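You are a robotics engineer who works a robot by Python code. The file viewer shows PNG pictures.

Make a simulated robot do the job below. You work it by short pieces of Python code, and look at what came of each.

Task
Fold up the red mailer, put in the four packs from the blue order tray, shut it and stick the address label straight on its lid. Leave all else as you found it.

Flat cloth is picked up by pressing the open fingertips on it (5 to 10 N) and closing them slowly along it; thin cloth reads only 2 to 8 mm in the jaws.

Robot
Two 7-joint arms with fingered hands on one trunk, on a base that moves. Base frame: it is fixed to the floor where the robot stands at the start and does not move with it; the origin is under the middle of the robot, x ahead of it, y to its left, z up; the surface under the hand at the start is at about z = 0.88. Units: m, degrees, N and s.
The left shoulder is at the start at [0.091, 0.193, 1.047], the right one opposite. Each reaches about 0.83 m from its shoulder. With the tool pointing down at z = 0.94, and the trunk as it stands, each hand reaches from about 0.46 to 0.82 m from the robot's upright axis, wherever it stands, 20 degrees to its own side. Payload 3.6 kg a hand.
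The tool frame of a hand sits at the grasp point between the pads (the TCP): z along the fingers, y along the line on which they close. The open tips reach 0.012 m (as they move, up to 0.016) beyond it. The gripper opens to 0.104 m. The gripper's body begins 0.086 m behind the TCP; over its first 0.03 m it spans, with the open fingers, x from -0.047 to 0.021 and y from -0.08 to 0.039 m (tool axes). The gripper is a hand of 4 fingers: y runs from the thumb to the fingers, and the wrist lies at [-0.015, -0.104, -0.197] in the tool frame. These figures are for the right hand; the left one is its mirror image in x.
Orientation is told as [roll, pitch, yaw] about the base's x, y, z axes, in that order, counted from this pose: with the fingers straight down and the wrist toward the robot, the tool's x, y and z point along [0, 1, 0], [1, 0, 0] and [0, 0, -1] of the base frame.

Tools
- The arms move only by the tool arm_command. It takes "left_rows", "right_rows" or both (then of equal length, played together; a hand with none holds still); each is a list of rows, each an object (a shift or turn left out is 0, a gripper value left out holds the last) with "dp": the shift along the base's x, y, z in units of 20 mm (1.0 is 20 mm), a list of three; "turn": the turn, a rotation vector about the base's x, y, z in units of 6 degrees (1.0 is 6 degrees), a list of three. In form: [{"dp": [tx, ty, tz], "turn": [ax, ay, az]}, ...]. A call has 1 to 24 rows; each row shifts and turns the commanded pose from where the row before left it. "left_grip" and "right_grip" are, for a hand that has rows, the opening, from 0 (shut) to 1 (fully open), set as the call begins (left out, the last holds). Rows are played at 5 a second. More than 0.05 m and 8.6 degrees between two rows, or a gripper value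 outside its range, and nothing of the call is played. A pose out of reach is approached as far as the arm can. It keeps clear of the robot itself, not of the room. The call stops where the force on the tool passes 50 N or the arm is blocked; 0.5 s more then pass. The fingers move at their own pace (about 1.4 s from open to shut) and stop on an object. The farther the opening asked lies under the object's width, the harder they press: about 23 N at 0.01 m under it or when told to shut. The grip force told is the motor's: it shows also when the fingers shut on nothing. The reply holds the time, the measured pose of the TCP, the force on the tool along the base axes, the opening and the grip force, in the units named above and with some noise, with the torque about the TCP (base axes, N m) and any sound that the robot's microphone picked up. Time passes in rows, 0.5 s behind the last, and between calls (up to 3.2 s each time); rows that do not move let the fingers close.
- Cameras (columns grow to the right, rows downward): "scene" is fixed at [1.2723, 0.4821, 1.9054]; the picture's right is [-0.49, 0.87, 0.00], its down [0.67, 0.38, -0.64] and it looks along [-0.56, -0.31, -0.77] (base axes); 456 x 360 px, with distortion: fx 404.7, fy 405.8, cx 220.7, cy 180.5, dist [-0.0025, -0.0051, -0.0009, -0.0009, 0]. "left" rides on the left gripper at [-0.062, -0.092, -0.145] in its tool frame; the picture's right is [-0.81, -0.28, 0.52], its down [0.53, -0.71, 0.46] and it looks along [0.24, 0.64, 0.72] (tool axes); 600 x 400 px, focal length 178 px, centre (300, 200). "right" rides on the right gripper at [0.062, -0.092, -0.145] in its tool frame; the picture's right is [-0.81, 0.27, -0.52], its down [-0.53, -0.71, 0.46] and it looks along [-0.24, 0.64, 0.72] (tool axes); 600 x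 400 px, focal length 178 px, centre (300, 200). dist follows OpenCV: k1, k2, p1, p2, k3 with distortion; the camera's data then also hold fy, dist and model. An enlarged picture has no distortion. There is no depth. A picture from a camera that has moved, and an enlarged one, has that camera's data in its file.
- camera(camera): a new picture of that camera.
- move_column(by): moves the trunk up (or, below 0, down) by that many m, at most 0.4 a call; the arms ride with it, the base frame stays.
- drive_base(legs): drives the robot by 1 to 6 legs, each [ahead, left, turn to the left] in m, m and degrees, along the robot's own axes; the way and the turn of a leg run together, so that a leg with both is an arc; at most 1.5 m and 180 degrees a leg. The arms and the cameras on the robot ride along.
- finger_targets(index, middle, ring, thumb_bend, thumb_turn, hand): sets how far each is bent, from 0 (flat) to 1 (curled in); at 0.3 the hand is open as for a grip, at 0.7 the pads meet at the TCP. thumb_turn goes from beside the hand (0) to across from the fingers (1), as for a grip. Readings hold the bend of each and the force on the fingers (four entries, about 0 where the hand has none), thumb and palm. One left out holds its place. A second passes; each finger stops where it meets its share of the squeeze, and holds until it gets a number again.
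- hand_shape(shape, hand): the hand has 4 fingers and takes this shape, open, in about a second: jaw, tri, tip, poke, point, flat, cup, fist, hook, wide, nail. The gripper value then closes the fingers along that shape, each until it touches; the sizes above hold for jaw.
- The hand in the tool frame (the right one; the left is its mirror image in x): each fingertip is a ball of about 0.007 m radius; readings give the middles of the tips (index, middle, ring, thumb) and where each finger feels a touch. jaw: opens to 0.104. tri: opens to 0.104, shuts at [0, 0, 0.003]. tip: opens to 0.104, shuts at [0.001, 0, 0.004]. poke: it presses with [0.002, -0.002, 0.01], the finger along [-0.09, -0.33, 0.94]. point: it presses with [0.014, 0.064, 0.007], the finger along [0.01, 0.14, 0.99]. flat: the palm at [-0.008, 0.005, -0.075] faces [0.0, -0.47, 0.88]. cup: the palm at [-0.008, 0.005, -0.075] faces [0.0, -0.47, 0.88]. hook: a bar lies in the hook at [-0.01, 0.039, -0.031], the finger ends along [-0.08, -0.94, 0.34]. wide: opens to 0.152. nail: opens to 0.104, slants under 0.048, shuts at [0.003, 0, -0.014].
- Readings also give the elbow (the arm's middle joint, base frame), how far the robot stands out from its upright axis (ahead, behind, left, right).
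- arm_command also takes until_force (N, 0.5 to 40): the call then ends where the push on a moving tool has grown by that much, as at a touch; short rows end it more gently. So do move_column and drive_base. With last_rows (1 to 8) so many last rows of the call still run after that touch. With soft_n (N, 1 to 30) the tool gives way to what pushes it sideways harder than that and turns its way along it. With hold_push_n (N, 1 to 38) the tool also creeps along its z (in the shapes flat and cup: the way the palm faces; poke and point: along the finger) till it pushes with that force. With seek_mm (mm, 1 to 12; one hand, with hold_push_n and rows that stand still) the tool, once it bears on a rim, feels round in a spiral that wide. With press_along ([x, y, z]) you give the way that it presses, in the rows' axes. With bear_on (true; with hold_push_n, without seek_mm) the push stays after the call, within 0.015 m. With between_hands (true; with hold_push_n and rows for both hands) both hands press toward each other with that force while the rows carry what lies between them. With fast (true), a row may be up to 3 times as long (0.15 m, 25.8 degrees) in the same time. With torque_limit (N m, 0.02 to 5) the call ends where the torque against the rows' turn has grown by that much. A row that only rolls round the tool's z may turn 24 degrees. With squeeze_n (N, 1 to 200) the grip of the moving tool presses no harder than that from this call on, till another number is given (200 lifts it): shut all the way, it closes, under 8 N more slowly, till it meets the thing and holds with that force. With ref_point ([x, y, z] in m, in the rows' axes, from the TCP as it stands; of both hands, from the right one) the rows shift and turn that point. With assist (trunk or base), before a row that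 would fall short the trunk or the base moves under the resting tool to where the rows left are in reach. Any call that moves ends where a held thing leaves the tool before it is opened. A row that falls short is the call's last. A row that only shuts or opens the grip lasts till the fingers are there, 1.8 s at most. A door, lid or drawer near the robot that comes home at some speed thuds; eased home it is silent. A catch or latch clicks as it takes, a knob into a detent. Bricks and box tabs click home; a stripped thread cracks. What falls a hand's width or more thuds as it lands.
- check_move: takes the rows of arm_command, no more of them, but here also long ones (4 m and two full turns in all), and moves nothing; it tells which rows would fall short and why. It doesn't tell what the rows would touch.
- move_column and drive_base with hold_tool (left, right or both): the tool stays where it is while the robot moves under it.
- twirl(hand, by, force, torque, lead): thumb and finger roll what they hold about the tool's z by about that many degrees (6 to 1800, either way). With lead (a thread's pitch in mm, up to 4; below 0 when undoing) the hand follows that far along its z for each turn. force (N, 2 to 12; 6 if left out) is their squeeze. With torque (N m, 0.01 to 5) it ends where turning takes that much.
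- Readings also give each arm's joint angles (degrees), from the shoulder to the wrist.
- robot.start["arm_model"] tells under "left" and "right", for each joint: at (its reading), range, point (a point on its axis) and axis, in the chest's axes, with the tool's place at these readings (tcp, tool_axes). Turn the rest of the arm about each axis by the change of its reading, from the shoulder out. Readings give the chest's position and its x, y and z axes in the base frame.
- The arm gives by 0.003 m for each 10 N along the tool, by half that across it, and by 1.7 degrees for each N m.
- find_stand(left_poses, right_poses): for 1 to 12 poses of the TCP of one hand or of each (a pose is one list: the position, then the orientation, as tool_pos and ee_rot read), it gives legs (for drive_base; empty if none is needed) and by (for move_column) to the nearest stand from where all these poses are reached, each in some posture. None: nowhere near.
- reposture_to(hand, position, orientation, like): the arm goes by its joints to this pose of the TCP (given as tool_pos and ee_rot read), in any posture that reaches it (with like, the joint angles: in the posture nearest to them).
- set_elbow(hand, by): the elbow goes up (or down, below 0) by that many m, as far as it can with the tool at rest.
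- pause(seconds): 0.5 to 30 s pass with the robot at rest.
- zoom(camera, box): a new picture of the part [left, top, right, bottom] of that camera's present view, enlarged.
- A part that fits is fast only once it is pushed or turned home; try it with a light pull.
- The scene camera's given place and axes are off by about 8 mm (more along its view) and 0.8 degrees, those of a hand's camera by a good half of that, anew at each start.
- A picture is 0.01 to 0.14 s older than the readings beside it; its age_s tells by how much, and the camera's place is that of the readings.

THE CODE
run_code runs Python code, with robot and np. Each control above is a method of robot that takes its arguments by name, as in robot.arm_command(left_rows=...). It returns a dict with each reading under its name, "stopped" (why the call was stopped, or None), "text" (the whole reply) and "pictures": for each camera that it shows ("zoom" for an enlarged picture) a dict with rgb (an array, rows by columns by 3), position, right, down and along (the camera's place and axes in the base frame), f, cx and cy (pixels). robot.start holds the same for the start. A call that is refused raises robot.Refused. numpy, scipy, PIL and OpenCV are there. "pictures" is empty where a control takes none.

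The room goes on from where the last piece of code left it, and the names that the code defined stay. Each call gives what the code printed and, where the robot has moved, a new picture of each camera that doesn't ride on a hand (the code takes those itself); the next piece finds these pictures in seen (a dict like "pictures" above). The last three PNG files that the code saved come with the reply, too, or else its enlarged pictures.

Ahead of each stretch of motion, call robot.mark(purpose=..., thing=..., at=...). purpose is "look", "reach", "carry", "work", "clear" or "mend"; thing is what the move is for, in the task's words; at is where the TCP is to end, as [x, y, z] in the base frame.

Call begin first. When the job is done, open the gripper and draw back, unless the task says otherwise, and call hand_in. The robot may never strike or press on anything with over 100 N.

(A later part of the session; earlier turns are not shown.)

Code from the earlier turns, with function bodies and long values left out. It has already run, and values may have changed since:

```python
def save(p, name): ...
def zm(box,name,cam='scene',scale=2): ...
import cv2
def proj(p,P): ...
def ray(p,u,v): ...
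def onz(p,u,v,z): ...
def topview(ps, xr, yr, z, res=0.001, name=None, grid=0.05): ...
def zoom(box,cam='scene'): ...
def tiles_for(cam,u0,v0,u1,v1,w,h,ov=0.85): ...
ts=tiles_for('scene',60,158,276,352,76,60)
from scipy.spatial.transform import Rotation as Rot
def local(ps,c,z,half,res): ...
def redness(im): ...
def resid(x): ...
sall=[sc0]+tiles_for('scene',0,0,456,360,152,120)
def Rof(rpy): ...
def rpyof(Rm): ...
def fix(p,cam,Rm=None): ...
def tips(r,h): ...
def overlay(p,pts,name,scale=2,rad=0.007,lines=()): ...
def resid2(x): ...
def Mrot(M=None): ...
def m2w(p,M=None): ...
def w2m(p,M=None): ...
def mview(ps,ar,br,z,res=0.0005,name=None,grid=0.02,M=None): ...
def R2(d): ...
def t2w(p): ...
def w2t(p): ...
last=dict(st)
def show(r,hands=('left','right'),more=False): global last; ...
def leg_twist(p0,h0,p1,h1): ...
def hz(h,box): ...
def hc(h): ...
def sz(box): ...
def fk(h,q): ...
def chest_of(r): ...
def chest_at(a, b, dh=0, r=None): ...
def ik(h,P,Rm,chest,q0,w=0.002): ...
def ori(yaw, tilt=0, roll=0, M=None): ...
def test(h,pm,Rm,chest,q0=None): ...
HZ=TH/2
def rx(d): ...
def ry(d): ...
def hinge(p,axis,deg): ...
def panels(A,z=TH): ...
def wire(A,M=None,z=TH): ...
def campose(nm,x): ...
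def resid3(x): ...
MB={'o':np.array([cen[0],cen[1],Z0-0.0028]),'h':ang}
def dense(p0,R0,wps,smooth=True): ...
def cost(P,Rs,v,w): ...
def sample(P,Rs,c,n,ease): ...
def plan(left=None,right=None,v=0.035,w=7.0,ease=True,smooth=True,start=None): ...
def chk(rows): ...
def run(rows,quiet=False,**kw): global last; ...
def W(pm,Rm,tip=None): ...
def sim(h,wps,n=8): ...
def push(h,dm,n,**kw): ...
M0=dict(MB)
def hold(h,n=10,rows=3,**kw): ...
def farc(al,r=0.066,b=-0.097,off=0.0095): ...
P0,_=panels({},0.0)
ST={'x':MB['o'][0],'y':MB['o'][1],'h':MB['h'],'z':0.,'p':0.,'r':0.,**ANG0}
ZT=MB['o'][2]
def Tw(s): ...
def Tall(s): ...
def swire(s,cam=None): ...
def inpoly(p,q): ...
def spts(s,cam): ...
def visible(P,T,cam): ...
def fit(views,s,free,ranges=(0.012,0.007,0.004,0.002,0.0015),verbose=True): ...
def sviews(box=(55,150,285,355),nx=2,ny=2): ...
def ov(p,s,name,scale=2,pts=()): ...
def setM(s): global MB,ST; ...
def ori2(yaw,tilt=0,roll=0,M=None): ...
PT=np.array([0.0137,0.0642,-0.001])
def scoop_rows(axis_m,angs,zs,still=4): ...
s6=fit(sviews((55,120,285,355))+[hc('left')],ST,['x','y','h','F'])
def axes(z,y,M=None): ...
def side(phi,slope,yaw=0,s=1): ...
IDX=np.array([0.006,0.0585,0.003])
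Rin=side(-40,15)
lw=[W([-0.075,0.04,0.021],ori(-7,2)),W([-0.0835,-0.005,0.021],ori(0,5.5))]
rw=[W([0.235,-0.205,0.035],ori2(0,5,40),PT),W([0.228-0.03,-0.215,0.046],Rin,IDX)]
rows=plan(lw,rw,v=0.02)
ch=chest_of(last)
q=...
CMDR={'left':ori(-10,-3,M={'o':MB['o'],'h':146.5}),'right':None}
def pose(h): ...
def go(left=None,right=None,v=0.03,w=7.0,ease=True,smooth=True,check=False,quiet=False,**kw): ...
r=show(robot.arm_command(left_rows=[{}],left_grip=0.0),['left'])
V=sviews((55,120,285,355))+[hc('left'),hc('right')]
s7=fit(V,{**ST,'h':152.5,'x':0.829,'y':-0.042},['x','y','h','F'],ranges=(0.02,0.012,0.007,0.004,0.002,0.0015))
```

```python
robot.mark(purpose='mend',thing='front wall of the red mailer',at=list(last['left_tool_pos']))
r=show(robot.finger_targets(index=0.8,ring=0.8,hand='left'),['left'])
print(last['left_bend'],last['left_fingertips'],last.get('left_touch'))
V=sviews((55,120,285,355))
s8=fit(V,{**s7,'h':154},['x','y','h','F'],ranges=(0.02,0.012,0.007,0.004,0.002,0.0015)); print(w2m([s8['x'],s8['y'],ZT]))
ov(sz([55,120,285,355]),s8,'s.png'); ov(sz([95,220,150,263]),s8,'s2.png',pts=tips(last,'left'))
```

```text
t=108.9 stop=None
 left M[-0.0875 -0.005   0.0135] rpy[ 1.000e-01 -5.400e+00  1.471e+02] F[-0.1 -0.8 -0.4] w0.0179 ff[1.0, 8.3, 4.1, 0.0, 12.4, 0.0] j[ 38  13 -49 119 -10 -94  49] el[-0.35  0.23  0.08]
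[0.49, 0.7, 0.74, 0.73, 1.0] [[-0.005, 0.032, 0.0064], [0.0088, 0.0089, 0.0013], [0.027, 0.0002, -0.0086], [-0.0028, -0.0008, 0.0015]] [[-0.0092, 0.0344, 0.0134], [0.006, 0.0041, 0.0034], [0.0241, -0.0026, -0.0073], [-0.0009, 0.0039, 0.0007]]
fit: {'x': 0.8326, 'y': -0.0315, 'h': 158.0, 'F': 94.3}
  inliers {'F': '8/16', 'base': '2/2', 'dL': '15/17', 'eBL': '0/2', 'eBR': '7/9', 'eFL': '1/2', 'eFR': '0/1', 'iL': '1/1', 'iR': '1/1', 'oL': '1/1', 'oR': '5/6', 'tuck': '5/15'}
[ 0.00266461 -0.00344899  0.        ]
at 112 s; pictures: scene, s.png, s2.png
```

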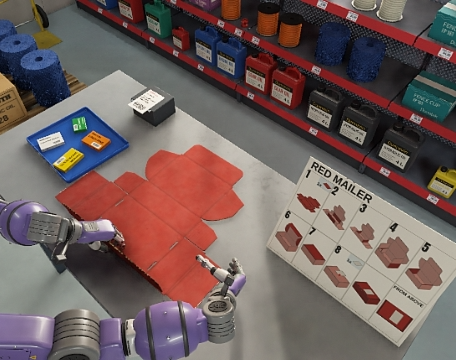

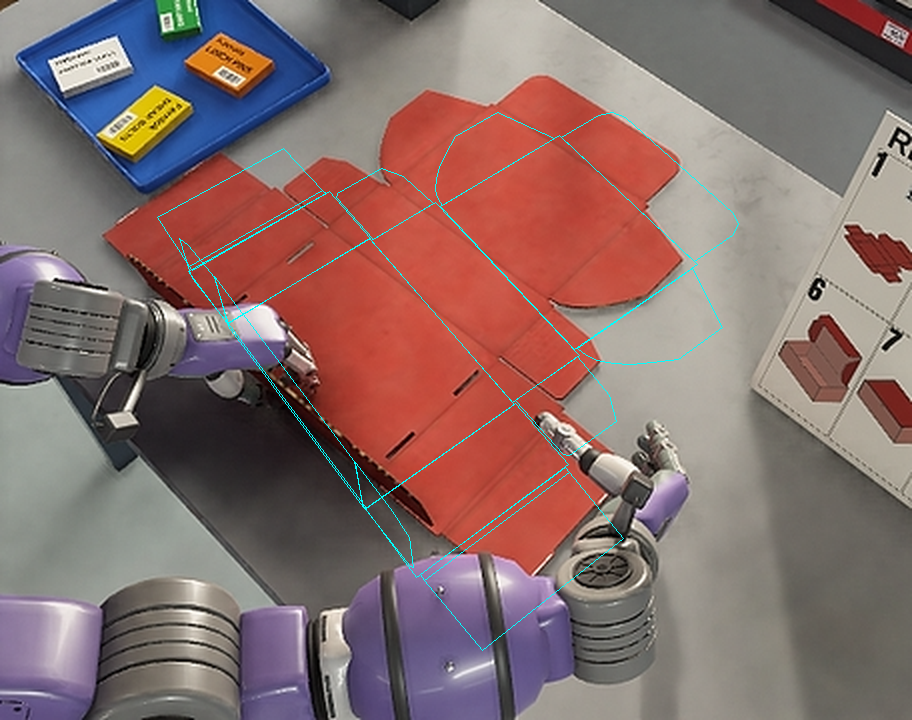

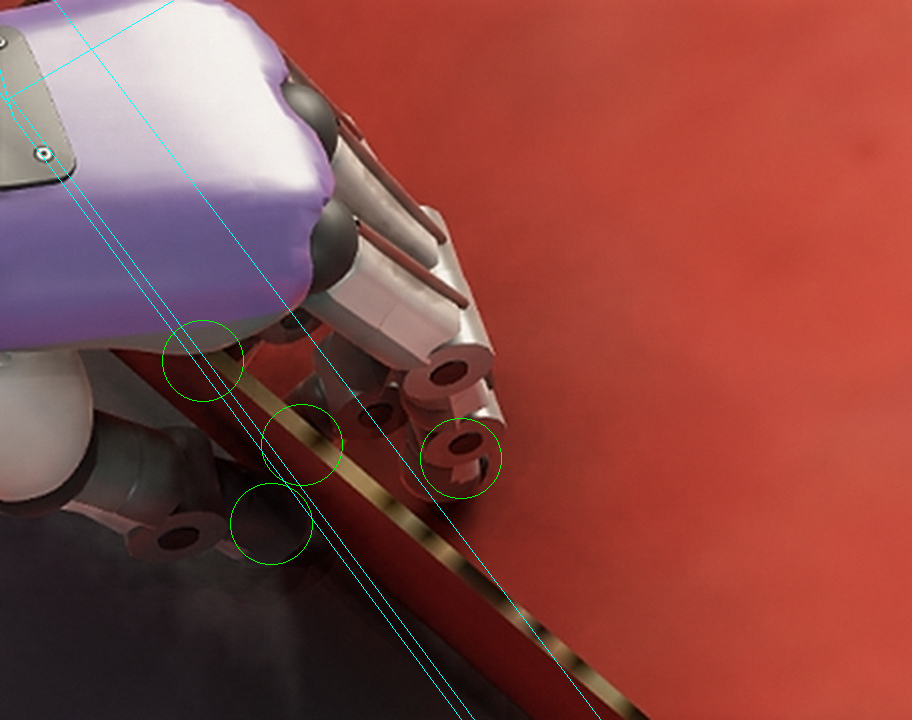

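```python
robot.mark(purpose='mend',thing='front wall of the red mailer',at=(np.array(last['left_tool_pos'])+[0,0,0.012]).tolist())
r=show(robot.arm_command(left_rows=[{},{},{'dp':[0,0,0.3]},{'dp':[0,0,0.3]}],left_grip=0.5),['left'])
print(last['left_bend'],w2m(tips(r,'left')).round(4))
def redmask(p):
    im=np.asarray(p['rgb']).astype(float); return ((im[...,0]-im[...,1])/(im[...,0]+15)>0.33)&(im[...,0]>im[...,2]*1.5)
def silh(p,s):
    m=np.zeros(p['rgb'].shape[:2],np.uint8)
    for q in swire(s):
        uv,z=proj(p,q)
        if (z>0.02).all(): cv2.fillPoly(m,[np.round(uv*8).astype(np.int32)],1,shift=3)
    return m>0
def coarse(p,s,free,steps):
    from scipy.optimize import minimize
    rm=redmask(p); im=np.asarray(p['rgb']).astype(float); grey=(np.abs(im[...,0]-im[...,1])<14)&(np.abs(im[...,2]-im[...,1])<14)&(im[...,1]>70)
    v0=np.array([s[k] for k in free]); st_=np.array(steps)
    def f(v):
        m=silh(p,{**s,**dict(zip(free,v0+v*st_))}); return -(m&rm).sum()+0.7*(m&grey).sum()
    so=minimize(f,np.zeros(len(free)),method='Nelder-Mead',options={'initial_simplex':np.vstack([np.zeros(len(free)),np.eye(len(free))]),'xatol':0.02,'fatol':1,'maxfev':400})
    return {**s,**dict(zip(free,(v0+so.x*st_).tolist()))}
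SB=[40,120,270,345]
p=sz(SB); s8=coarse(p,{**s7,'h':168,'F':86},['x','y','h'],[0.02,0.02,4])
s8=fit(sviews(SB),s8,['x','y','h','F']); print(w2m([s8['x'],s8['y'],ZT]))
ov(p,s8,'s.png')
topview([sz([20,90,280,345])],(0.35,1.15),(-0.7,0.4),ZT+0.002,0.001,'top.png')
```

```text
t=114.6 stop=None
 left M[-0.0889 -0.0047  0.0265] rpy[ 1.000e-01 -5.500e+00  1.473e+02] F[ 0.5 -0.  -0.5] w0.0526 ff[0.0, 0.0, 0.0, 0.1, 0.1, 0.1] j[ 39  12 -48 120 -10 -97  48] el[-0.35  0.23  0.08]
  left joints allow a turn about the tool's z of: [250.0, -60.0]
[0.5, 0.5, 0.5, 0.52, 1.0] [[-0.0558 -0.0102  0.0257]
 [-0.0556  0.0063  0.0261]
 [-0.055   0.0227  0.0294]
 [-0.1222 -0.0045  0.0197]]
fit: {'x': 0.8236, 'y': -0.0617, 'h': 168.4, 'F': 83.8}
  inliers {'F': '19/26', 'base': '41/42', 'dL': '76/76', 'dR': '43/43', 'eBL': '43/43', 'eBR': '39/39', 'eFL': '23/31', 'eFR': '49/76', 'iL': '39/44', 'iR': '28/28', 'oL': '20/24', 'oR': '25/48', 'tuck': '66/67'}
[-0.00610315  0.02684208  0.        ]
at 117 s; pictures: scene, s.png, top.png
```

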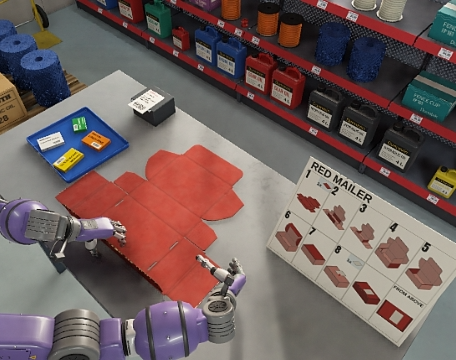

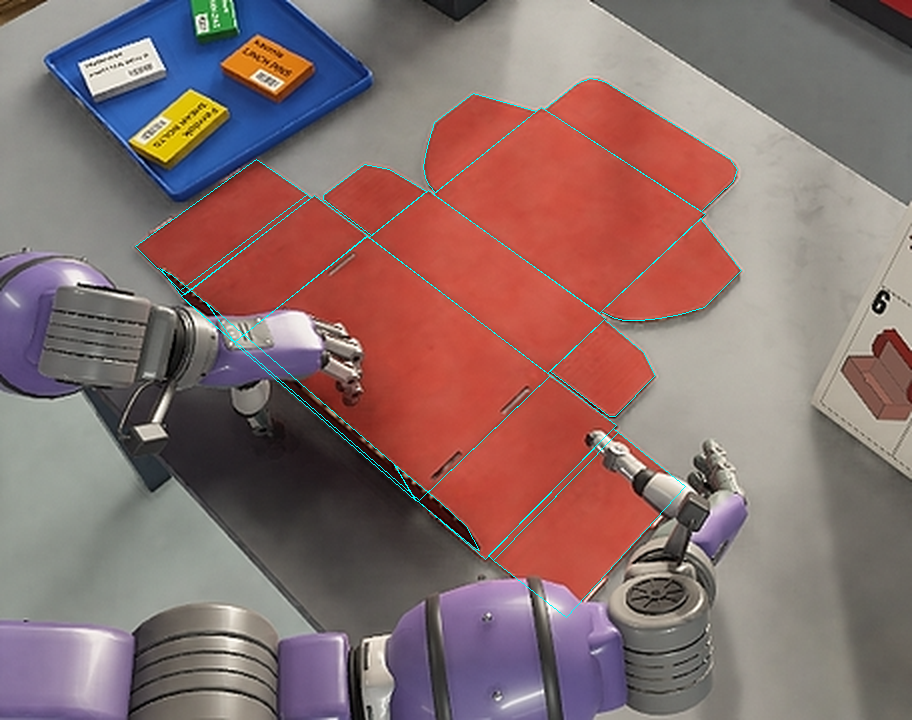

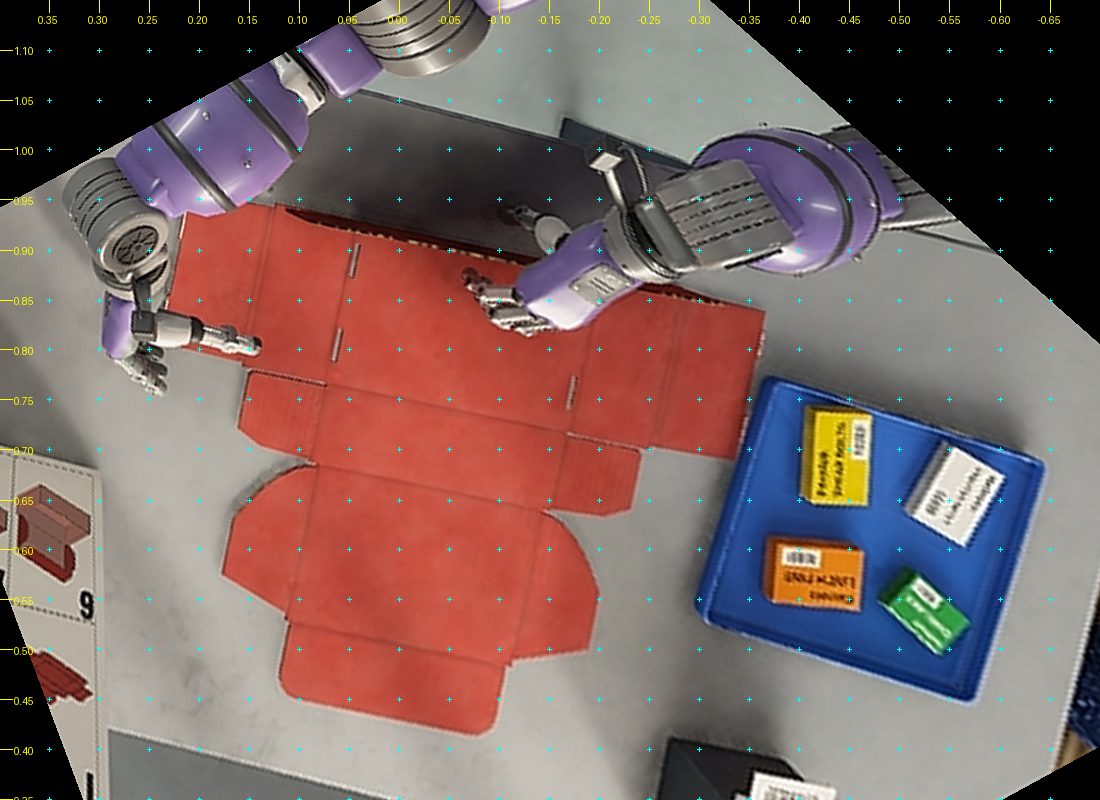

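```python
setM(s8)
im=np.asarray(mview([fix(p,'scene') for p in sall+ts],(-0.24,-0.12),(-0.36,0.36),0.0,0.0005,'top.png',0.02))
b=last['robot x, y, heading']; print(w2m([b[0],b[1],0]))
print([w2m(m2w(p,M0)).round(4) for p in ([-0.162,-0.091,0],[-0.120,-0.2,0],[-0.080,-0.305,0])])
```

```text
[-0.48995462  0.1571262  -0.88057401]
[array([-0.2038, -0.047 ,  0.    ]), array([-0.2085, -0.1637,  0.    ]), array([-0.2134, -0.2759,  0.    ])]
at 117 s; pictures: top.png
```

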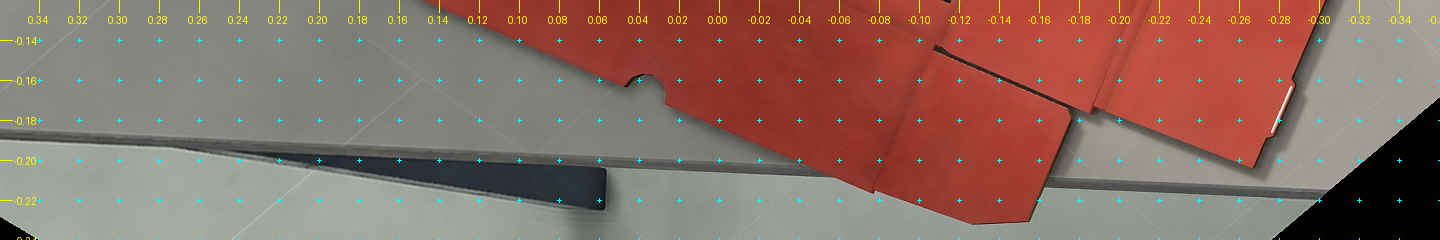

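```python
HT=165.8
Pe=m2w([-0.2025,0,0]); ME={'h':HT,'o':None}; ME['o']=Pe+Mrot({'h':HT})@[0.046,0,0]
EDGE={'o':Pe,'h':HT}
goal=m2w([-0.505,-0.01,0],ME)
leg=leg_twist(b[:2],b[2],goal[:2],HT); print(leg)
robot.mark(purpose='carry',thing='red mailer',at=m2w([-0.109,-0.014,0.026],ME).tolist())
r=show(robot.drive_base(legs=[leg],hold_tool='left'),more=True)
print(w2m([*r['robot x, y, heading'][:2],0],ME),w2m(tips(r,'right'),ME).round(3),w2m(tips(r,'left')).round(4))
```

```text
[-0.13751917864263039, -0.179916373668611, 19.100000000000023]
t=123.0 stop=None
 left M[-0.0885 -0.0013  0.0265] rpy[ 1.000e-01 -5.600e+00  1.474e+02] F[-0.1  0.8 -0.1] w0.0526 ff[0.1, 0.1, 0.0, 0.0, 0.0, 0.0] j[ 56  14 -41  92  17 -72  25] el[-0.4   0.25  0.13]
 right M[-0.0042 -0.2219  0.0764] rpy[ 71.2  37.2 154.4] F[0.5 0.2 0. ] w0.0970 ff[0.0, 0.0, 0.0, 0.0, 0.0, 0.1] j[ 75  18   0  30  65 -73  32] el[-0.37 -0.3   0.22]
 base [1.4686, -0.2065, 165.6] chest [1.4433, -0.1971, 1.2556] [-0.326, 0.0848, 0.9416] trunk [-0.475, 0.061] out [0.729, 0.26, 0.321, 0.443]
[-0.50450003 -0.00864726 -0.88057401] [[ 0.211 -0.217  0.046]
 [ 0.202 -0.22   0.031]
 [ 0.193 -0.228  0.02 ]
 [ 0.116 -0.202  0.112]] [[-0.0596 -0.0183  0.0257]
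 [-0.0535 -0.003   0.0262]
 [-0.0471  0.0121  0.0295]
 [-0.1195  0.0108  0.0196]]
at 123 s; pictures: scene
```

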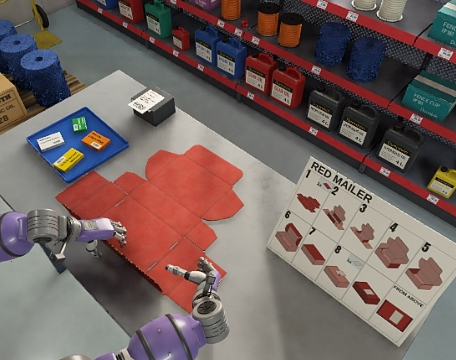

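```python
Rl=ori(0,6,M=ME)
lw=[W([-0.104,-0.012,0.026],Rl),(m2w([-0.109+0.13,-0.014,0.026],ME),Rl),(m2w([-0.108,-0.014,0.026],ME),Rl)]
r=go(lw,v=0.014,w=5,check=True)
s9={**ST,'x':ME['o'][0],'y':ME['o'][1],'h':166.5}
SB=[15,150,245,360]
p=sz(SB); s9=coarse(p,s9,['x','y','h'],[0.01,0.01,2]); s9=fit(sviews(SB)+[hc('left')],s9,['x','y','h','F']); print(w2m([s9['x'],s9['y'],ZT],ME))
ov(p,s9,'s.png'); ov(hc('left'),s9,'l.png')
```

```text
t=129.1 stop=None
 left M[-0.2641 -0.0127  0.025 ] rpy[-1.000e-01 -5.900e+00  1.659e+02] F[ 0.1 -0.4  0.1] w0.0528 ff[0.2, 0.3, 0.0, 0.0, 0.0, 0.1] j[ 38  14 -54 125 -12 -99  52] el[-0.49  0.24  0.08]
  left joints allow a turn about the tool's z of: [270.0, -50.0]
fit: {'x': 0.9739, 'y': -0.0902, 'h': 165.2, 'F': 77.3}
  inliers {'F': '49/52', 'base': '51/56', 'dL': '55/60', 'dR': '52/82', 'eBL': '41/41', 'eBR': '54/76', 'eFL': '39/40', 'eFR': '70/77', 'iL': '46/46', 'iR': '61/64', 'oL': '18/29', 'oR': '49/51', 'tuck': '97/134'}
[ 3.58217547e-03 -1.40200332e-05  0.00000000e+00]
at 132 s; pictures: scene, s.png, l.png
```

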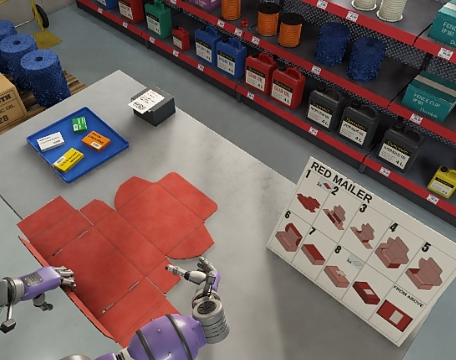

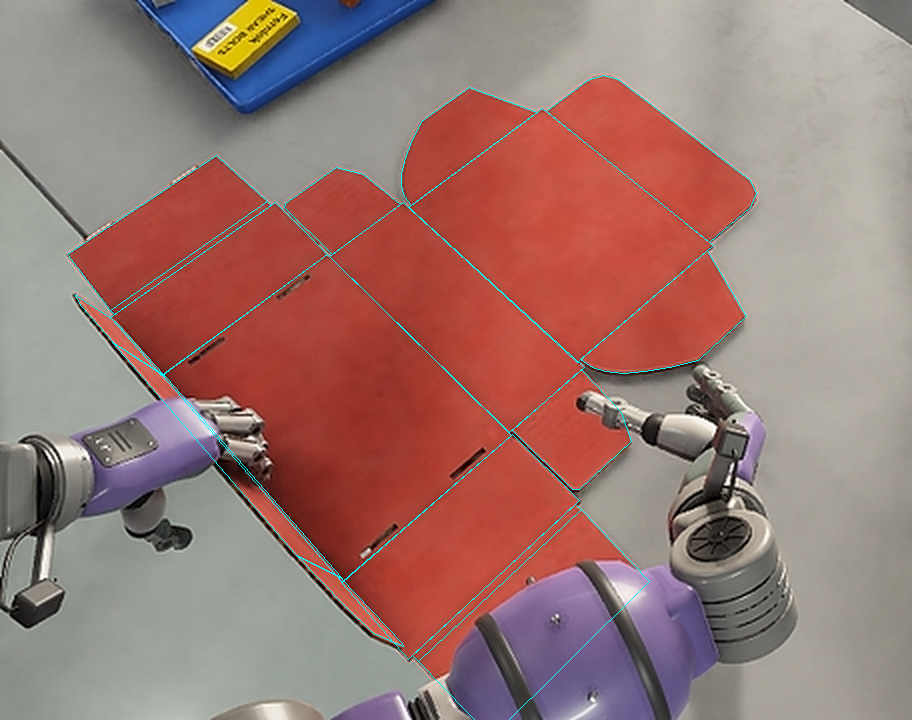

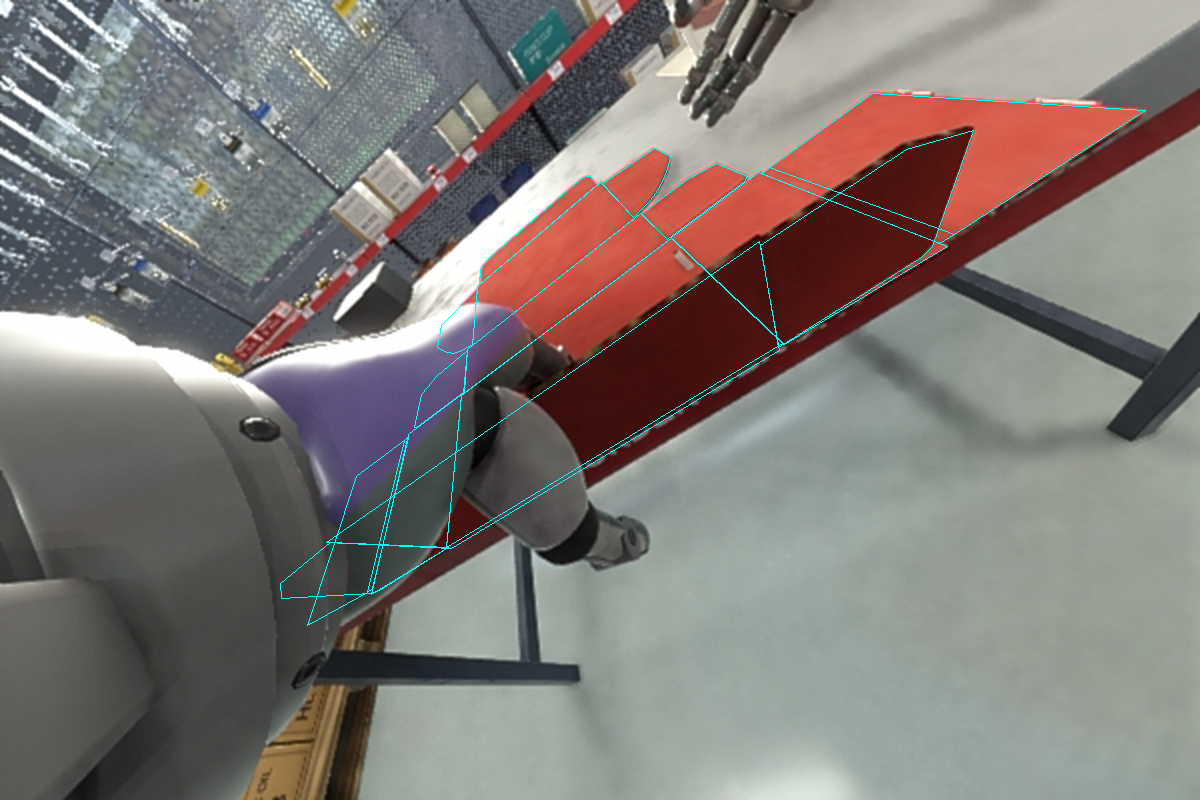

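```python
setM(s9)
p,Rl=pose('left'); pm=w2m(p); print(pm)
robot.mark(purpose='work',thing='red mailer',at=m2w([pm[0],pm[1],0.001]).tolist())
r=push('left',[0.0005,0,0.001-pm[2]],8,until_force=14)
print(w2m(tips(r,'left')).round(4),r.get('left_touch'))
def tipped(s,g,e=-0.0496,**kw):
    # mailer pitched nose-down by g about the table's edge
    c,sn=np.cos(np.radians(g)),np.sin(np.radians(g)); o=m2w([e-e*c,0,-e*sn],{'o':np.array([s['x'],s['y'],ZT]),'h':s['h']})
    return {**s,'x':o[0],'y':o[1],'z':o[2]-ZT,'p':-g,**kw}
V=sviews(SB)+[hc('right')]
p=sz(SB); s10=coarse(p,tipped(ST,18,B=-9,lid=-4),['p','B','x','z'],[3,3,0.005,0.005])
s10=fit(V,s10,['x','y','z','h','p','F','B','lid'])
ov(p,s10,'s.png'); ov(V[-1],s10,'r.png',pts=tips(last,'right'))
print({k:w2m(q[:-1]).round(3).tolist() for k,q in zip(P0,swire(s10)) if k in ('dR','eBR')}); print(w2m(tips(last,'right')).round(3))
```

```text
[-0.11039141 -0.01665478  0.02502599]
t=134.7 stop=None
 left M[-0.1094 -0.016   0.0053] rpy[ -0.3  -6.3 165.9] F[-0.4  1.   6. ] w0.0524 ff[5.6, 0.0, 0.1, 0.0, 0.1, 0.0] j[ 36  15 -54 123 -14 -95  54] el[-0.36  0.23  0.08]
  left joints allow a turn about the tool's z of: [270.0, -50.0]
[[-0.0763 -0.0211  0.005 ]
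 [-0.0763 -0.0046  0.0053]
 [-0.0759  0.0118  0.0085]
 [-0.1423 -0.0164 -0.0015]] [[-0.0106, 0.0361, 0.0115], None, None, None]
fit: {'x': 0.9778, 'y': -0.09, 'z': 0.0117, 'h': 165.1, 'p': -11.7, 'F': 77.6, 'B': -1.2, 'lid': -0.9}
  inliers {'F': '34/34', 'base': '50/71', 'dL': '74/97', 'dR': '80/86', 'eBL': '55/82', 'eBR': '45/64', 'eFL': '36/37', 'eFR': '41/41', 'iL': '60/75', 'iR': '27/29', 'oL': '22/46', 'oR': '33/35', 'tuck': '74/134'}
{'eBR': [[0.079, -0.124, 0.032], [0.079, -0.197, 0.032], [0.083, -0.201, 0.032], [0.137, -0.201, 0.042], [0.15, -0.177, 0.045], [0.153, -0.124, 0.045]], 'dR': [[0.159, -0.117, 0.046], [0.16, -0.129, 0.047], [0.165, -0.14, 0.047], [0.174, -0.152, 0.049], [0.187, -0.164, 0.051], [0.204, -0.176, 0.054], [0.224, -0.189, 0.057], [0.282, -0.189, 0.067], [0.306, -0.117, 0.071]]}
[[ 0.21  -0.215  0.046]
 [ 0.2   -0.218  0.031]
 [ 0.191 -0.225  0.02 ]
 [ 0.114 -0.201  0.112]]
at 137 s; pictures: scene, s.png, r.png
```

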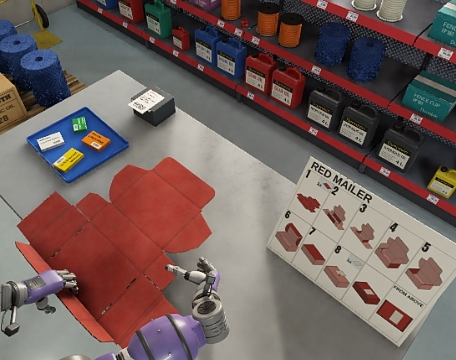

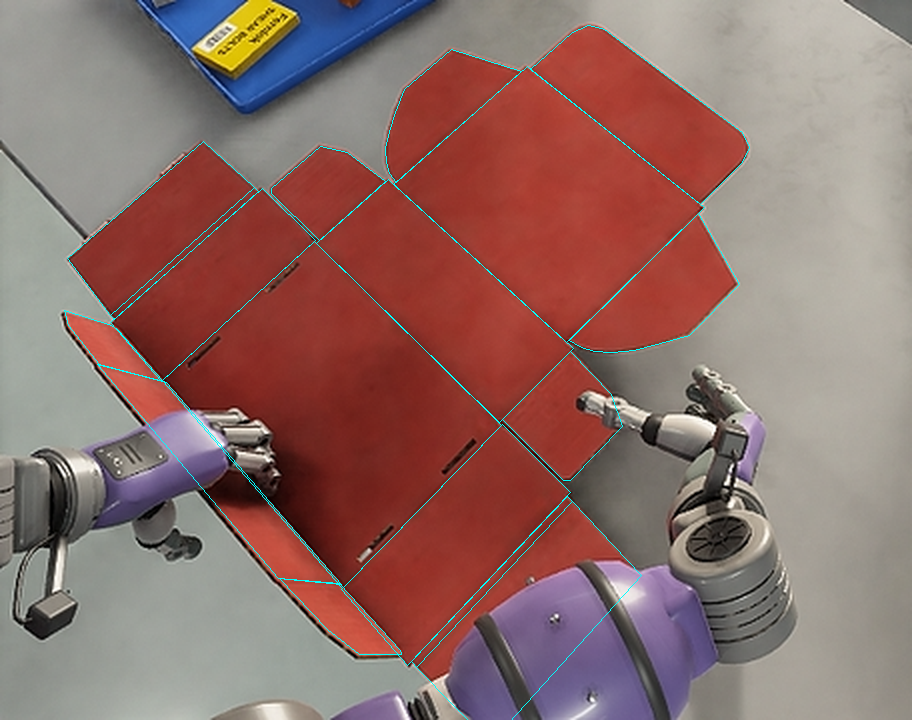

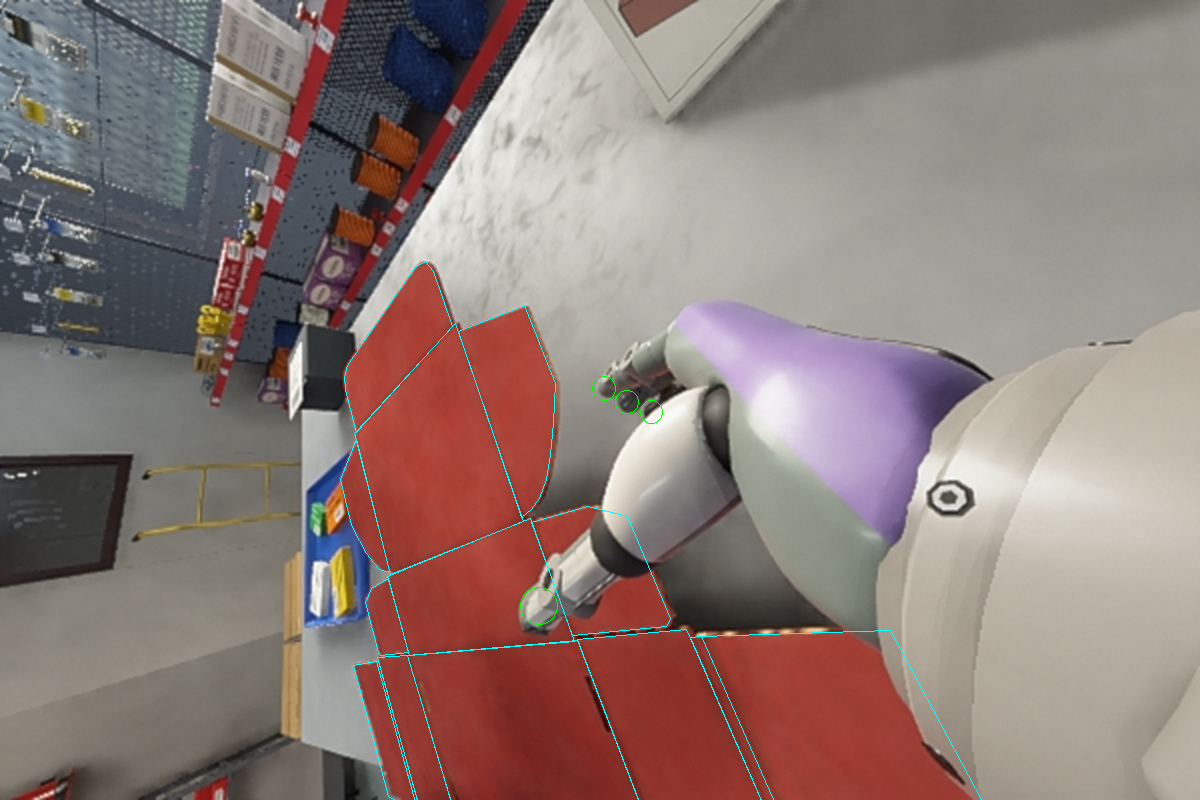

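```python
r=push('left',[0,0,-0.0025],2,until_force=10)
s10=fit([hc('right'),sz(SB)],tipped(ST,17,B=-1,lid=-1),['x','z','p','B'],ranges=(0.02,0.012,0.007,0.004,0.002))
q=w2m(dict(zip(P0,swire(s10)))['dR']); print(q.round(3)[4:7])
assert q[5,2]>0.066
Rin=side(-40,15)
robot.mark(purpose='reach',thing='lid of the red mailer',at=W([0.208,-0.128,0.045],Rin,IDX)[0].tolist())
r=go(right=[W([0.208,-0.128,0.045],Rin,IDX)],v=0.02,check=True)
print(w2m(tips(last,'right')).round(3))
ov(hc('right'),s10,'r.png',pts=tips(last,'right'))
```

```text
t=139.4 stop=None
 left M[-0.1108 -0.0175  0.0027] rpy[ -0.3  -6.3 165.8] F[-0.9  0.6  5. ] w0.0529 ff[4.6, 0.3, 0.1, 0.0, 0.0, 0.0] j[ 36  15 -54 122 -14 -94  54] el[-0.36  0.23  0.07]
  left joints allow a turn about the tool's z of: [270.0, -50.0]
fit: {'x': 0.9779, 'z': 0.013, 'p': -16.7, 'B': -2.5}
  inliers {'F': '16/34', 'base': '16/66', 'dL': '29/86', 'dR': '41/86', 'eBL': '26/82', 'eBR': '54/67', 'eFL': '29/41', 'eFR': '22/41', 'iL': '50/75', 'iR': '26/31', 'oL': '24/48', 'oR': '22/37', 'tuck': '33/133'}
[[ 0.183 -0.162  0.067]
 [ 0.2   -0.174  0.07 ]
 [ 0.22  -0.187  0.075]]
t=142.2 stop=None
 right M[ 0.1594 -0.1214  0.0761] rpy[ 71.1  37.1 153.2] F[-0.7 -1.3 -0.3] w0.0970 ff[0.4, 0.2, 0.1, 0.1, 0.0, 0.0] j[ 66  12  -3  49  60 -69  47] el[-0.22 -0.27  0.18]
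  right joints allow a turn about the tool's z of: [30.0, -50.0]
[[ 0.208 -0.126  0.046]
 [ 0.199 -0.129  0.031]
 [ 0.19  -0.137  0.02 ]
 [ 0.113 -0.11   0.112]]
at 143 s; pictures: scene, r.png
```

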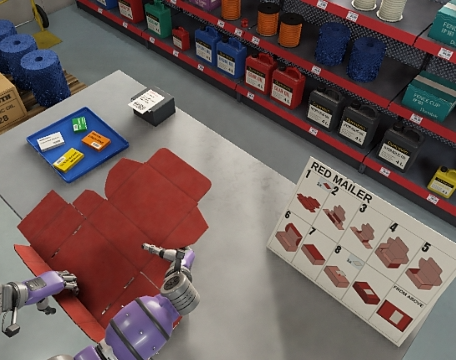

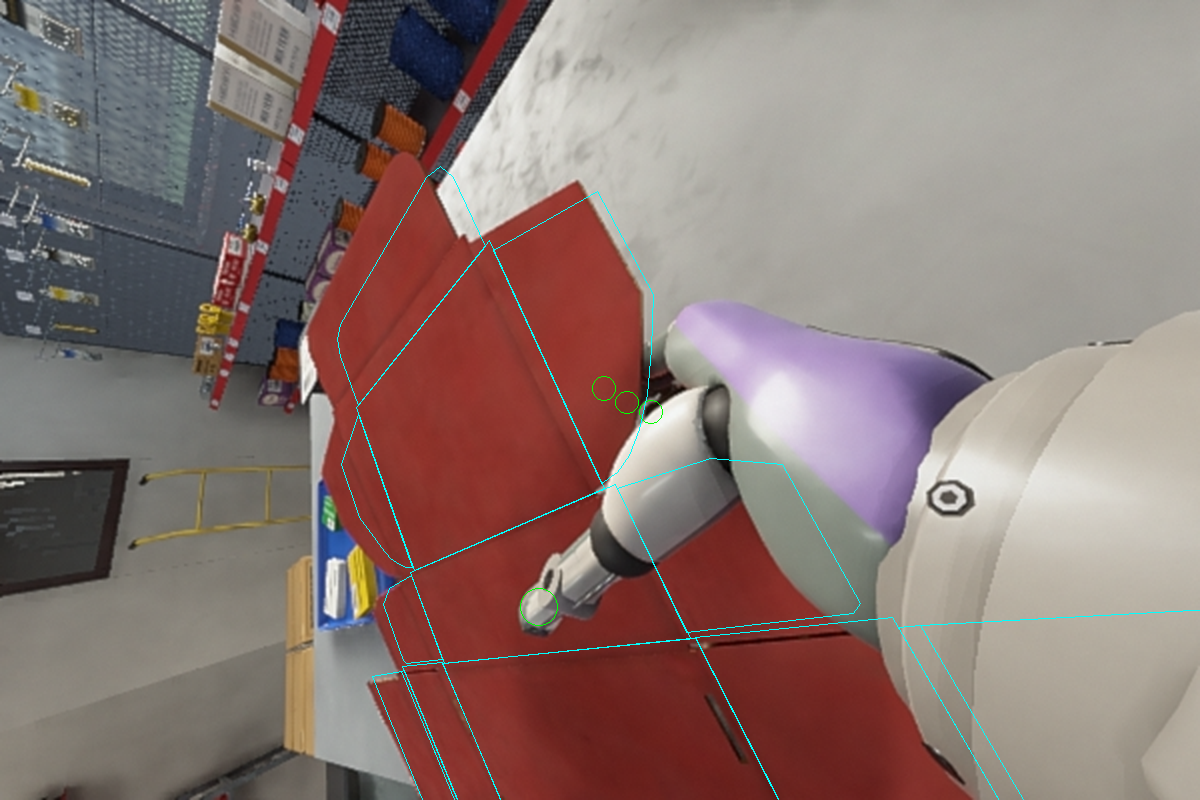

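```python
show(last); print(last.get('right_touch'),last.get('left_touch'))
V=sviews(SB)+[hc('right'),hc('left')]
s11=fit(V,{**s10,'h':167},['x','y','z','h','p','F','B','lid','dR'],ranges=(0.02,0.012,0.007,0.004,0.002,0.0015))
print(w2m([s11['x'],s11['y'],ZT]))
ov(sz(SB),s11,'s.png'); ov(V[-1],s11,'l.png')
```

```text
t=142.2 stop=None
 left M[-0.1114 -0.0184  0.0022] rpy[ -0.2  -5.9 165.8] F[-0.5 -1.2  2. ] w0.0528 ff[2.5, 0.1, 0.0, 0.0, 0.1, 0.1] j[ 36  15 -55 122 -14 -94  54] el[-0.36  0.23  0.08]
 right M[ 0.1594 -0.1214  0.0761] rpy[ 71.1  37.1 153.2] F[-0.7 -1.3 -0.3] w0.0970 ff[0.4, 0.2, 0.1, 0.1, 0.0, 0.0] j[ 66  12  -3  49  60 -69  47] el[-0.22 -0.27  0.18]
  right joints allow a turn about the tool's z of: [30.0, -50.0]
[[0.0159, 0.0342, -0.0511], None, None, None] [[-0.0101, 0.0351, 0.0123], None, None, None]
fit: {'x': 0.9792, 'y': -0.0922, 'z': 0.0162, 'h': 165.3, 'p': -19.1, 'F': 77.0, 'B': -1.2, 'lid': -1.3, 'dR': -1.0}
  inliers {'F': '53/54', 'base': '69/81', 'dL': '95/138', 'dR': '70/110', 'eBL': '72/91', 'eBR': '50/73', 'eFL': '36/36', 'eFR': '49/63', 'iL': '61/71', 'iR': '30/38', 'oL': '26/45', 'oR': '48/66', 'tuck': '107/187'}
[-0.00557787  0.00056487  0.        ]
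at 145 s; pictures: s.png, l.png
```

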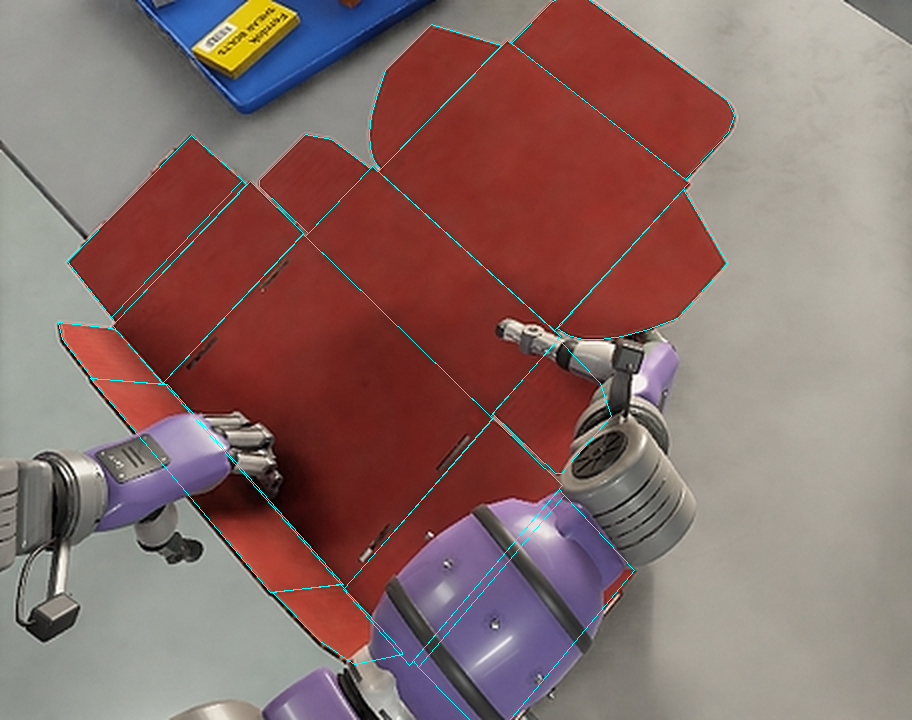

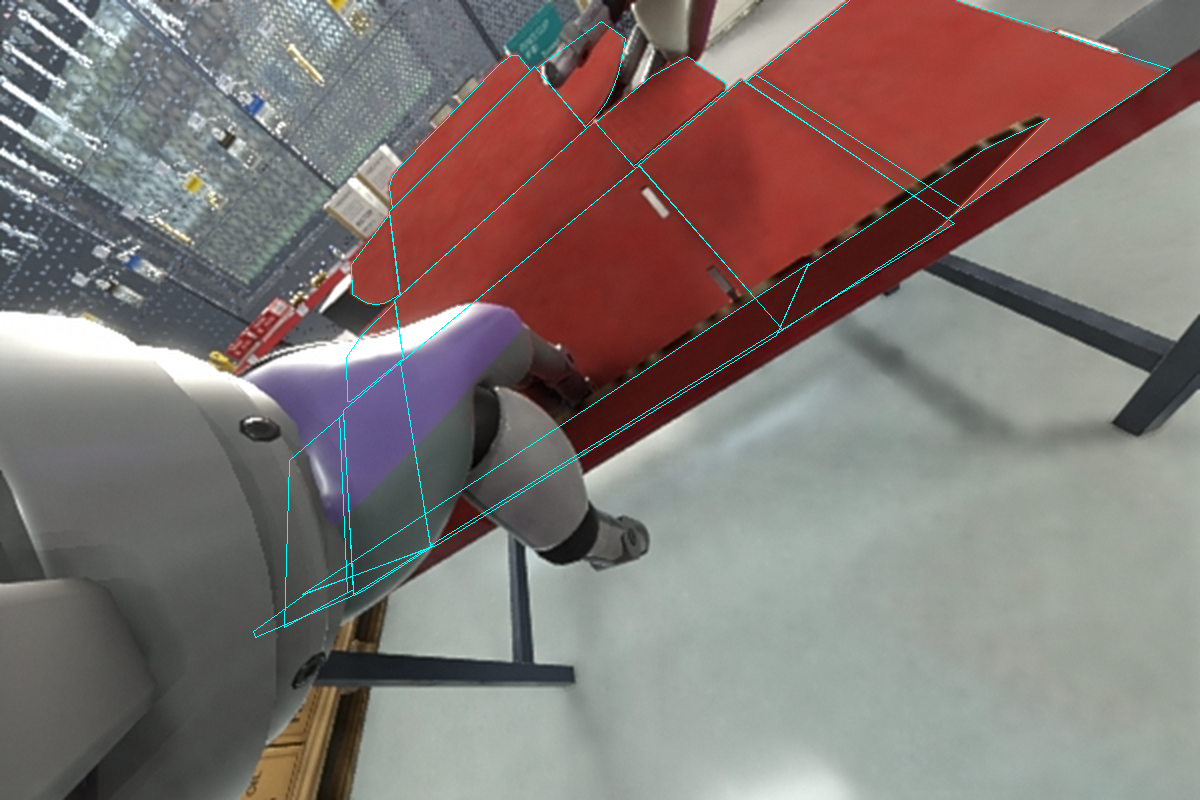

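```python
robot.mark(purpose='reach',thing='floor of the red mailer',at=m2w([-0.083,0.005,0.014]).tolist())
CMDR['left']=None
lw=[W([-0.109,-0.016,0.016],ori(0,5)),W([-0.098,-0.005,0.031],ori(-3,1)),W([-0.087,0.005,0.03],ori(-5,-2)),W([-0.083,0.005,0.016],ori(-5,-3))]
r=go(lw,v=0.012,check=True,left_grip=1.0)
r=hold('left',25,rows=4); print(w2m(tips(r,'left')).round(4),r.get('left_touch'),r['right_finger forces'],r.get('right_touch'))
V=sviews(SB)+[hc('right'),hc('left')]
s12=fit(V,{**ST,'B':22,'lid':5,'dR':5,'F':80},['x','y','h','F','B','lid','dR'],ranges=(0.025,0.018,0.012,0.007,0.004,0.002,0.0015))
print(w2m([s12['x'],s12['y'],ZT]))
ov(sz([15,120,245,360]),s12,'s.png'); ov(V[-1],s12,'l.png')
```

```text
t=146.8 stop=None
 left M[-0.0814  0.0062  0.0198] rpy[  0.    1.5 159.9] F[-3.5 -1.1 11.1] w0.0955 ff[0.0, 11.5, 0.1, 0.1, 0.1, 0.0] j[ 42  16 -45 120   4 -97  43] el[-0.33  0.24  0.09]
  left joints allow a turn about the tool's z of: [230.0, -60.0]
t=148.3 stop=None
 left M[-0.081   0.006   0.0146] rpy[  0.    0.2 160.2] F[-6.8  0.4 20.6] w0.0961 ff[0.1, 21.0, 0.0, 0.0, 0.0, 0.0] j[ 41  16 -46 119   2 -94  44] el[-0.34  0.24  0.09]
  left joints allow a turn about the tool's z of: [230.0, -60.0]
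[[-0.0245 -0.0042  0.0113]
 [-0.0224  0.0122  0.0114]
 [-0.0192  0.0286  0.0146]
 [-0.1397  0.0109  0.0135]] [None, [0.0096, 0.0611, 0.0112], None, None] [3.0, 0.0, 0.0, 0.0, 0.0, 0.0] [[0.0123, 0.0352, -0.0391], None, None, None]
fit: {'x': 0.9732, 'y': -0.0915, 'h': 166.8, 'F': 77.5, 'B': 21.9, 'lid': 4.2, 'dR': 27.2}
  inliers {'F': '43/49', 'base': '53/76', 'dL': '77/128', 'dR': '71/91', 'eBL': '43/82', 'eBR': '36/60', 'eFL': '36/45', 'eFR': '42/61', 'iL': '65/83', 'iR': '24/53', 'oL': '37/57', 'oR': '43/51', 'tuck': '139/190'}
[0.00035771 0.00140715 0.        ]
at 152 s; pictures: scene, s.png, l.png
```

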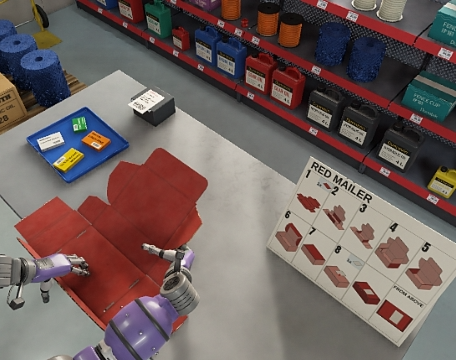

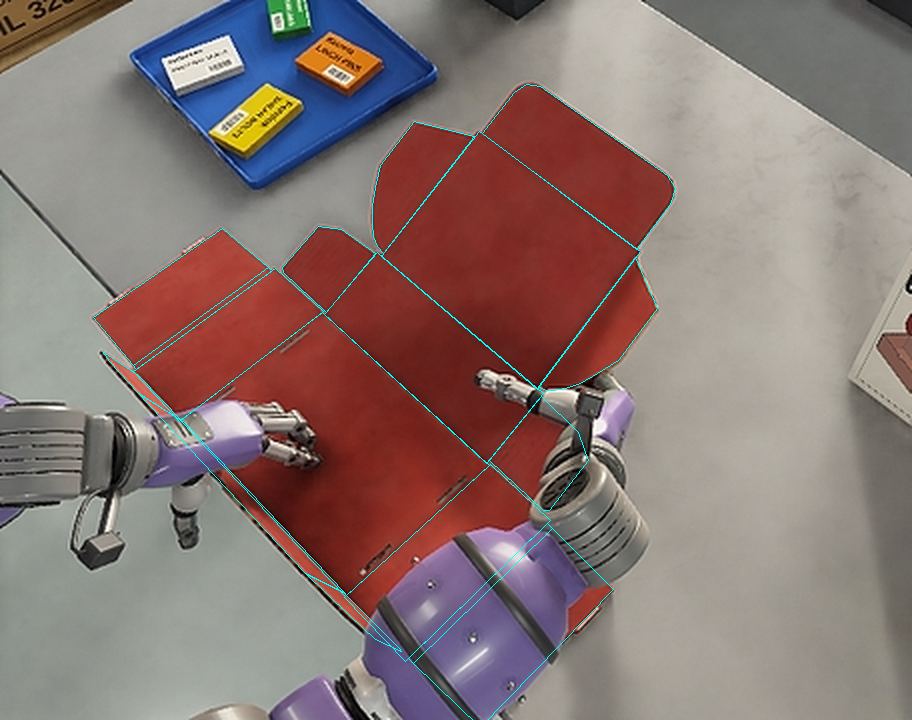

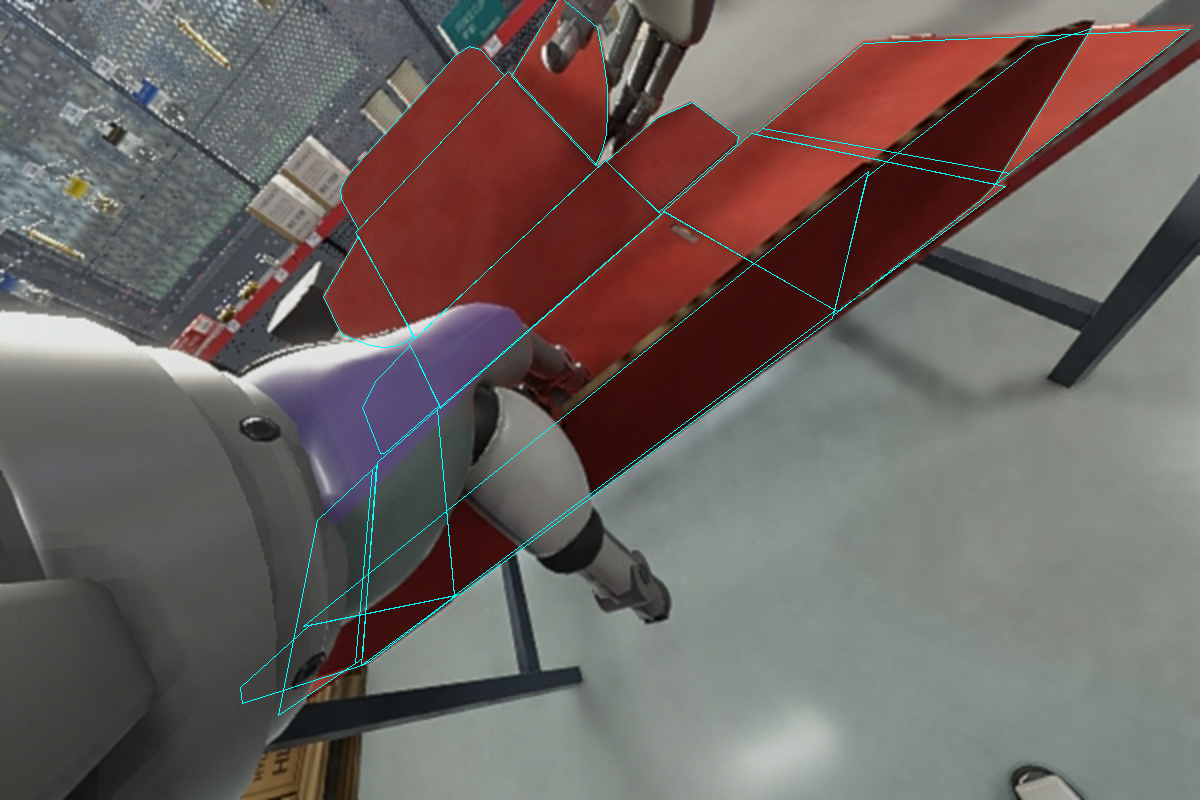

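```python
setM(s12)
MID5=np.array([-0.011,0.033,0.004])
def barc(th,phi,slope,r=0.115,b=-0.105):
    c,s=np.cos(np.radians(th)),np.sin(np.radians(th)); off=0.0082+0.017*abs(np.sin(np.radians(th-90-phi)))
    return W([0.0823+r*c+off*s,b,HZ+r*s-off*c],side(phi,slope),MID5)
rw=[barc(33,-38,9,0.118,-0.118),barc(45,-32,5),barc(60,-25,5),barc(75,-18,5),barc(90,-10,8),barc(102,-4,10)]
print(w2m(pose('right')[0]),[w2m(w_[0]).round(3) for w_ in rw])
robot.mark(purpose='work',thing='back wall of the red mailer',at=rw[-1][0].tolist())
r=go(right=rw,v=0.011,w=4,check=True,right_grip=0.5)
print(r.get('right_touch'),r['left_finger forces'],r['left_force'])
SB=[15,120,245,360]
V=sviews(SB)+[hc('right'),hc('left')]
s13=fit(V,{**ST,'B':100,'lid':5,'dR':20},['x','y','h','F','B','lid','dR','tuck'],ranges=(0.025,0.018,0.012,0.007,0.004,0.002,0.0015))
print(w2m([s13['x'],s13['y'],ZT]))
ov(sz(SB),s13,'s.png'); ov(V[-1],s13,'l.png'); ov(V[-2],s13,'r.png')
```

```text
[ 0.15453168 -0.12906336  0.07719728] [array([ 0.169, -0.117,  0.083]), array([ 0.15 , -0.107,  0.101]), array([ 0.123, -0.107,  0.12 ]), array([ 0.093, -0.107,  0.131]), array([ 0.063, -0.107,  0.133]), array([ 0.039, -0.107,  0.13 ])]
t=156.4 stop=None
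 right M[ 0.0386 -0.1068  0.1313] rpy[ 80.3   3.8 166. ] F[ 2.5 -0.4 -0.7] w0.0515 ff[0.0, 0.0, 1.9, 0.0, 0.1, 0.1] j[ 38  12   4  90  79 -64  24] el[-0.35 -0.27  0.09]
  right joints allow a turn about the tool's z of: [130.0, -80.0]
[None, None, [-0.0293, 0.029, 0.0003], None] [0.0, 23.8, 0.0, 0.1, 0.1, 0.0] [-5.8, -1.7, 23.7]
fit: {'x': 0.963, 'y': -0.0919, 'h': 170.7, 'F': 78.6, 'B': 106.7, 'lid': 6.7, 'dR': 14.5, 'tuck': -21.7}
  inliers {'F': '21/22', 'base': '39/68', 'dL': '28/54', 'dR': '60/87', 'eBL': '9/38', 'eBR': '12/41', 'eFL': '16/21', 'eFR': '33/41', 'iL': '31/73', 'iR': '28/72', 'oL': '22/39', 'oR': '18/41', 'tuck': '25/31'}
[0.00987773 0.00277431 0.        ]
at 160 s; pictures: scene, s.png, l.png, r.png
```

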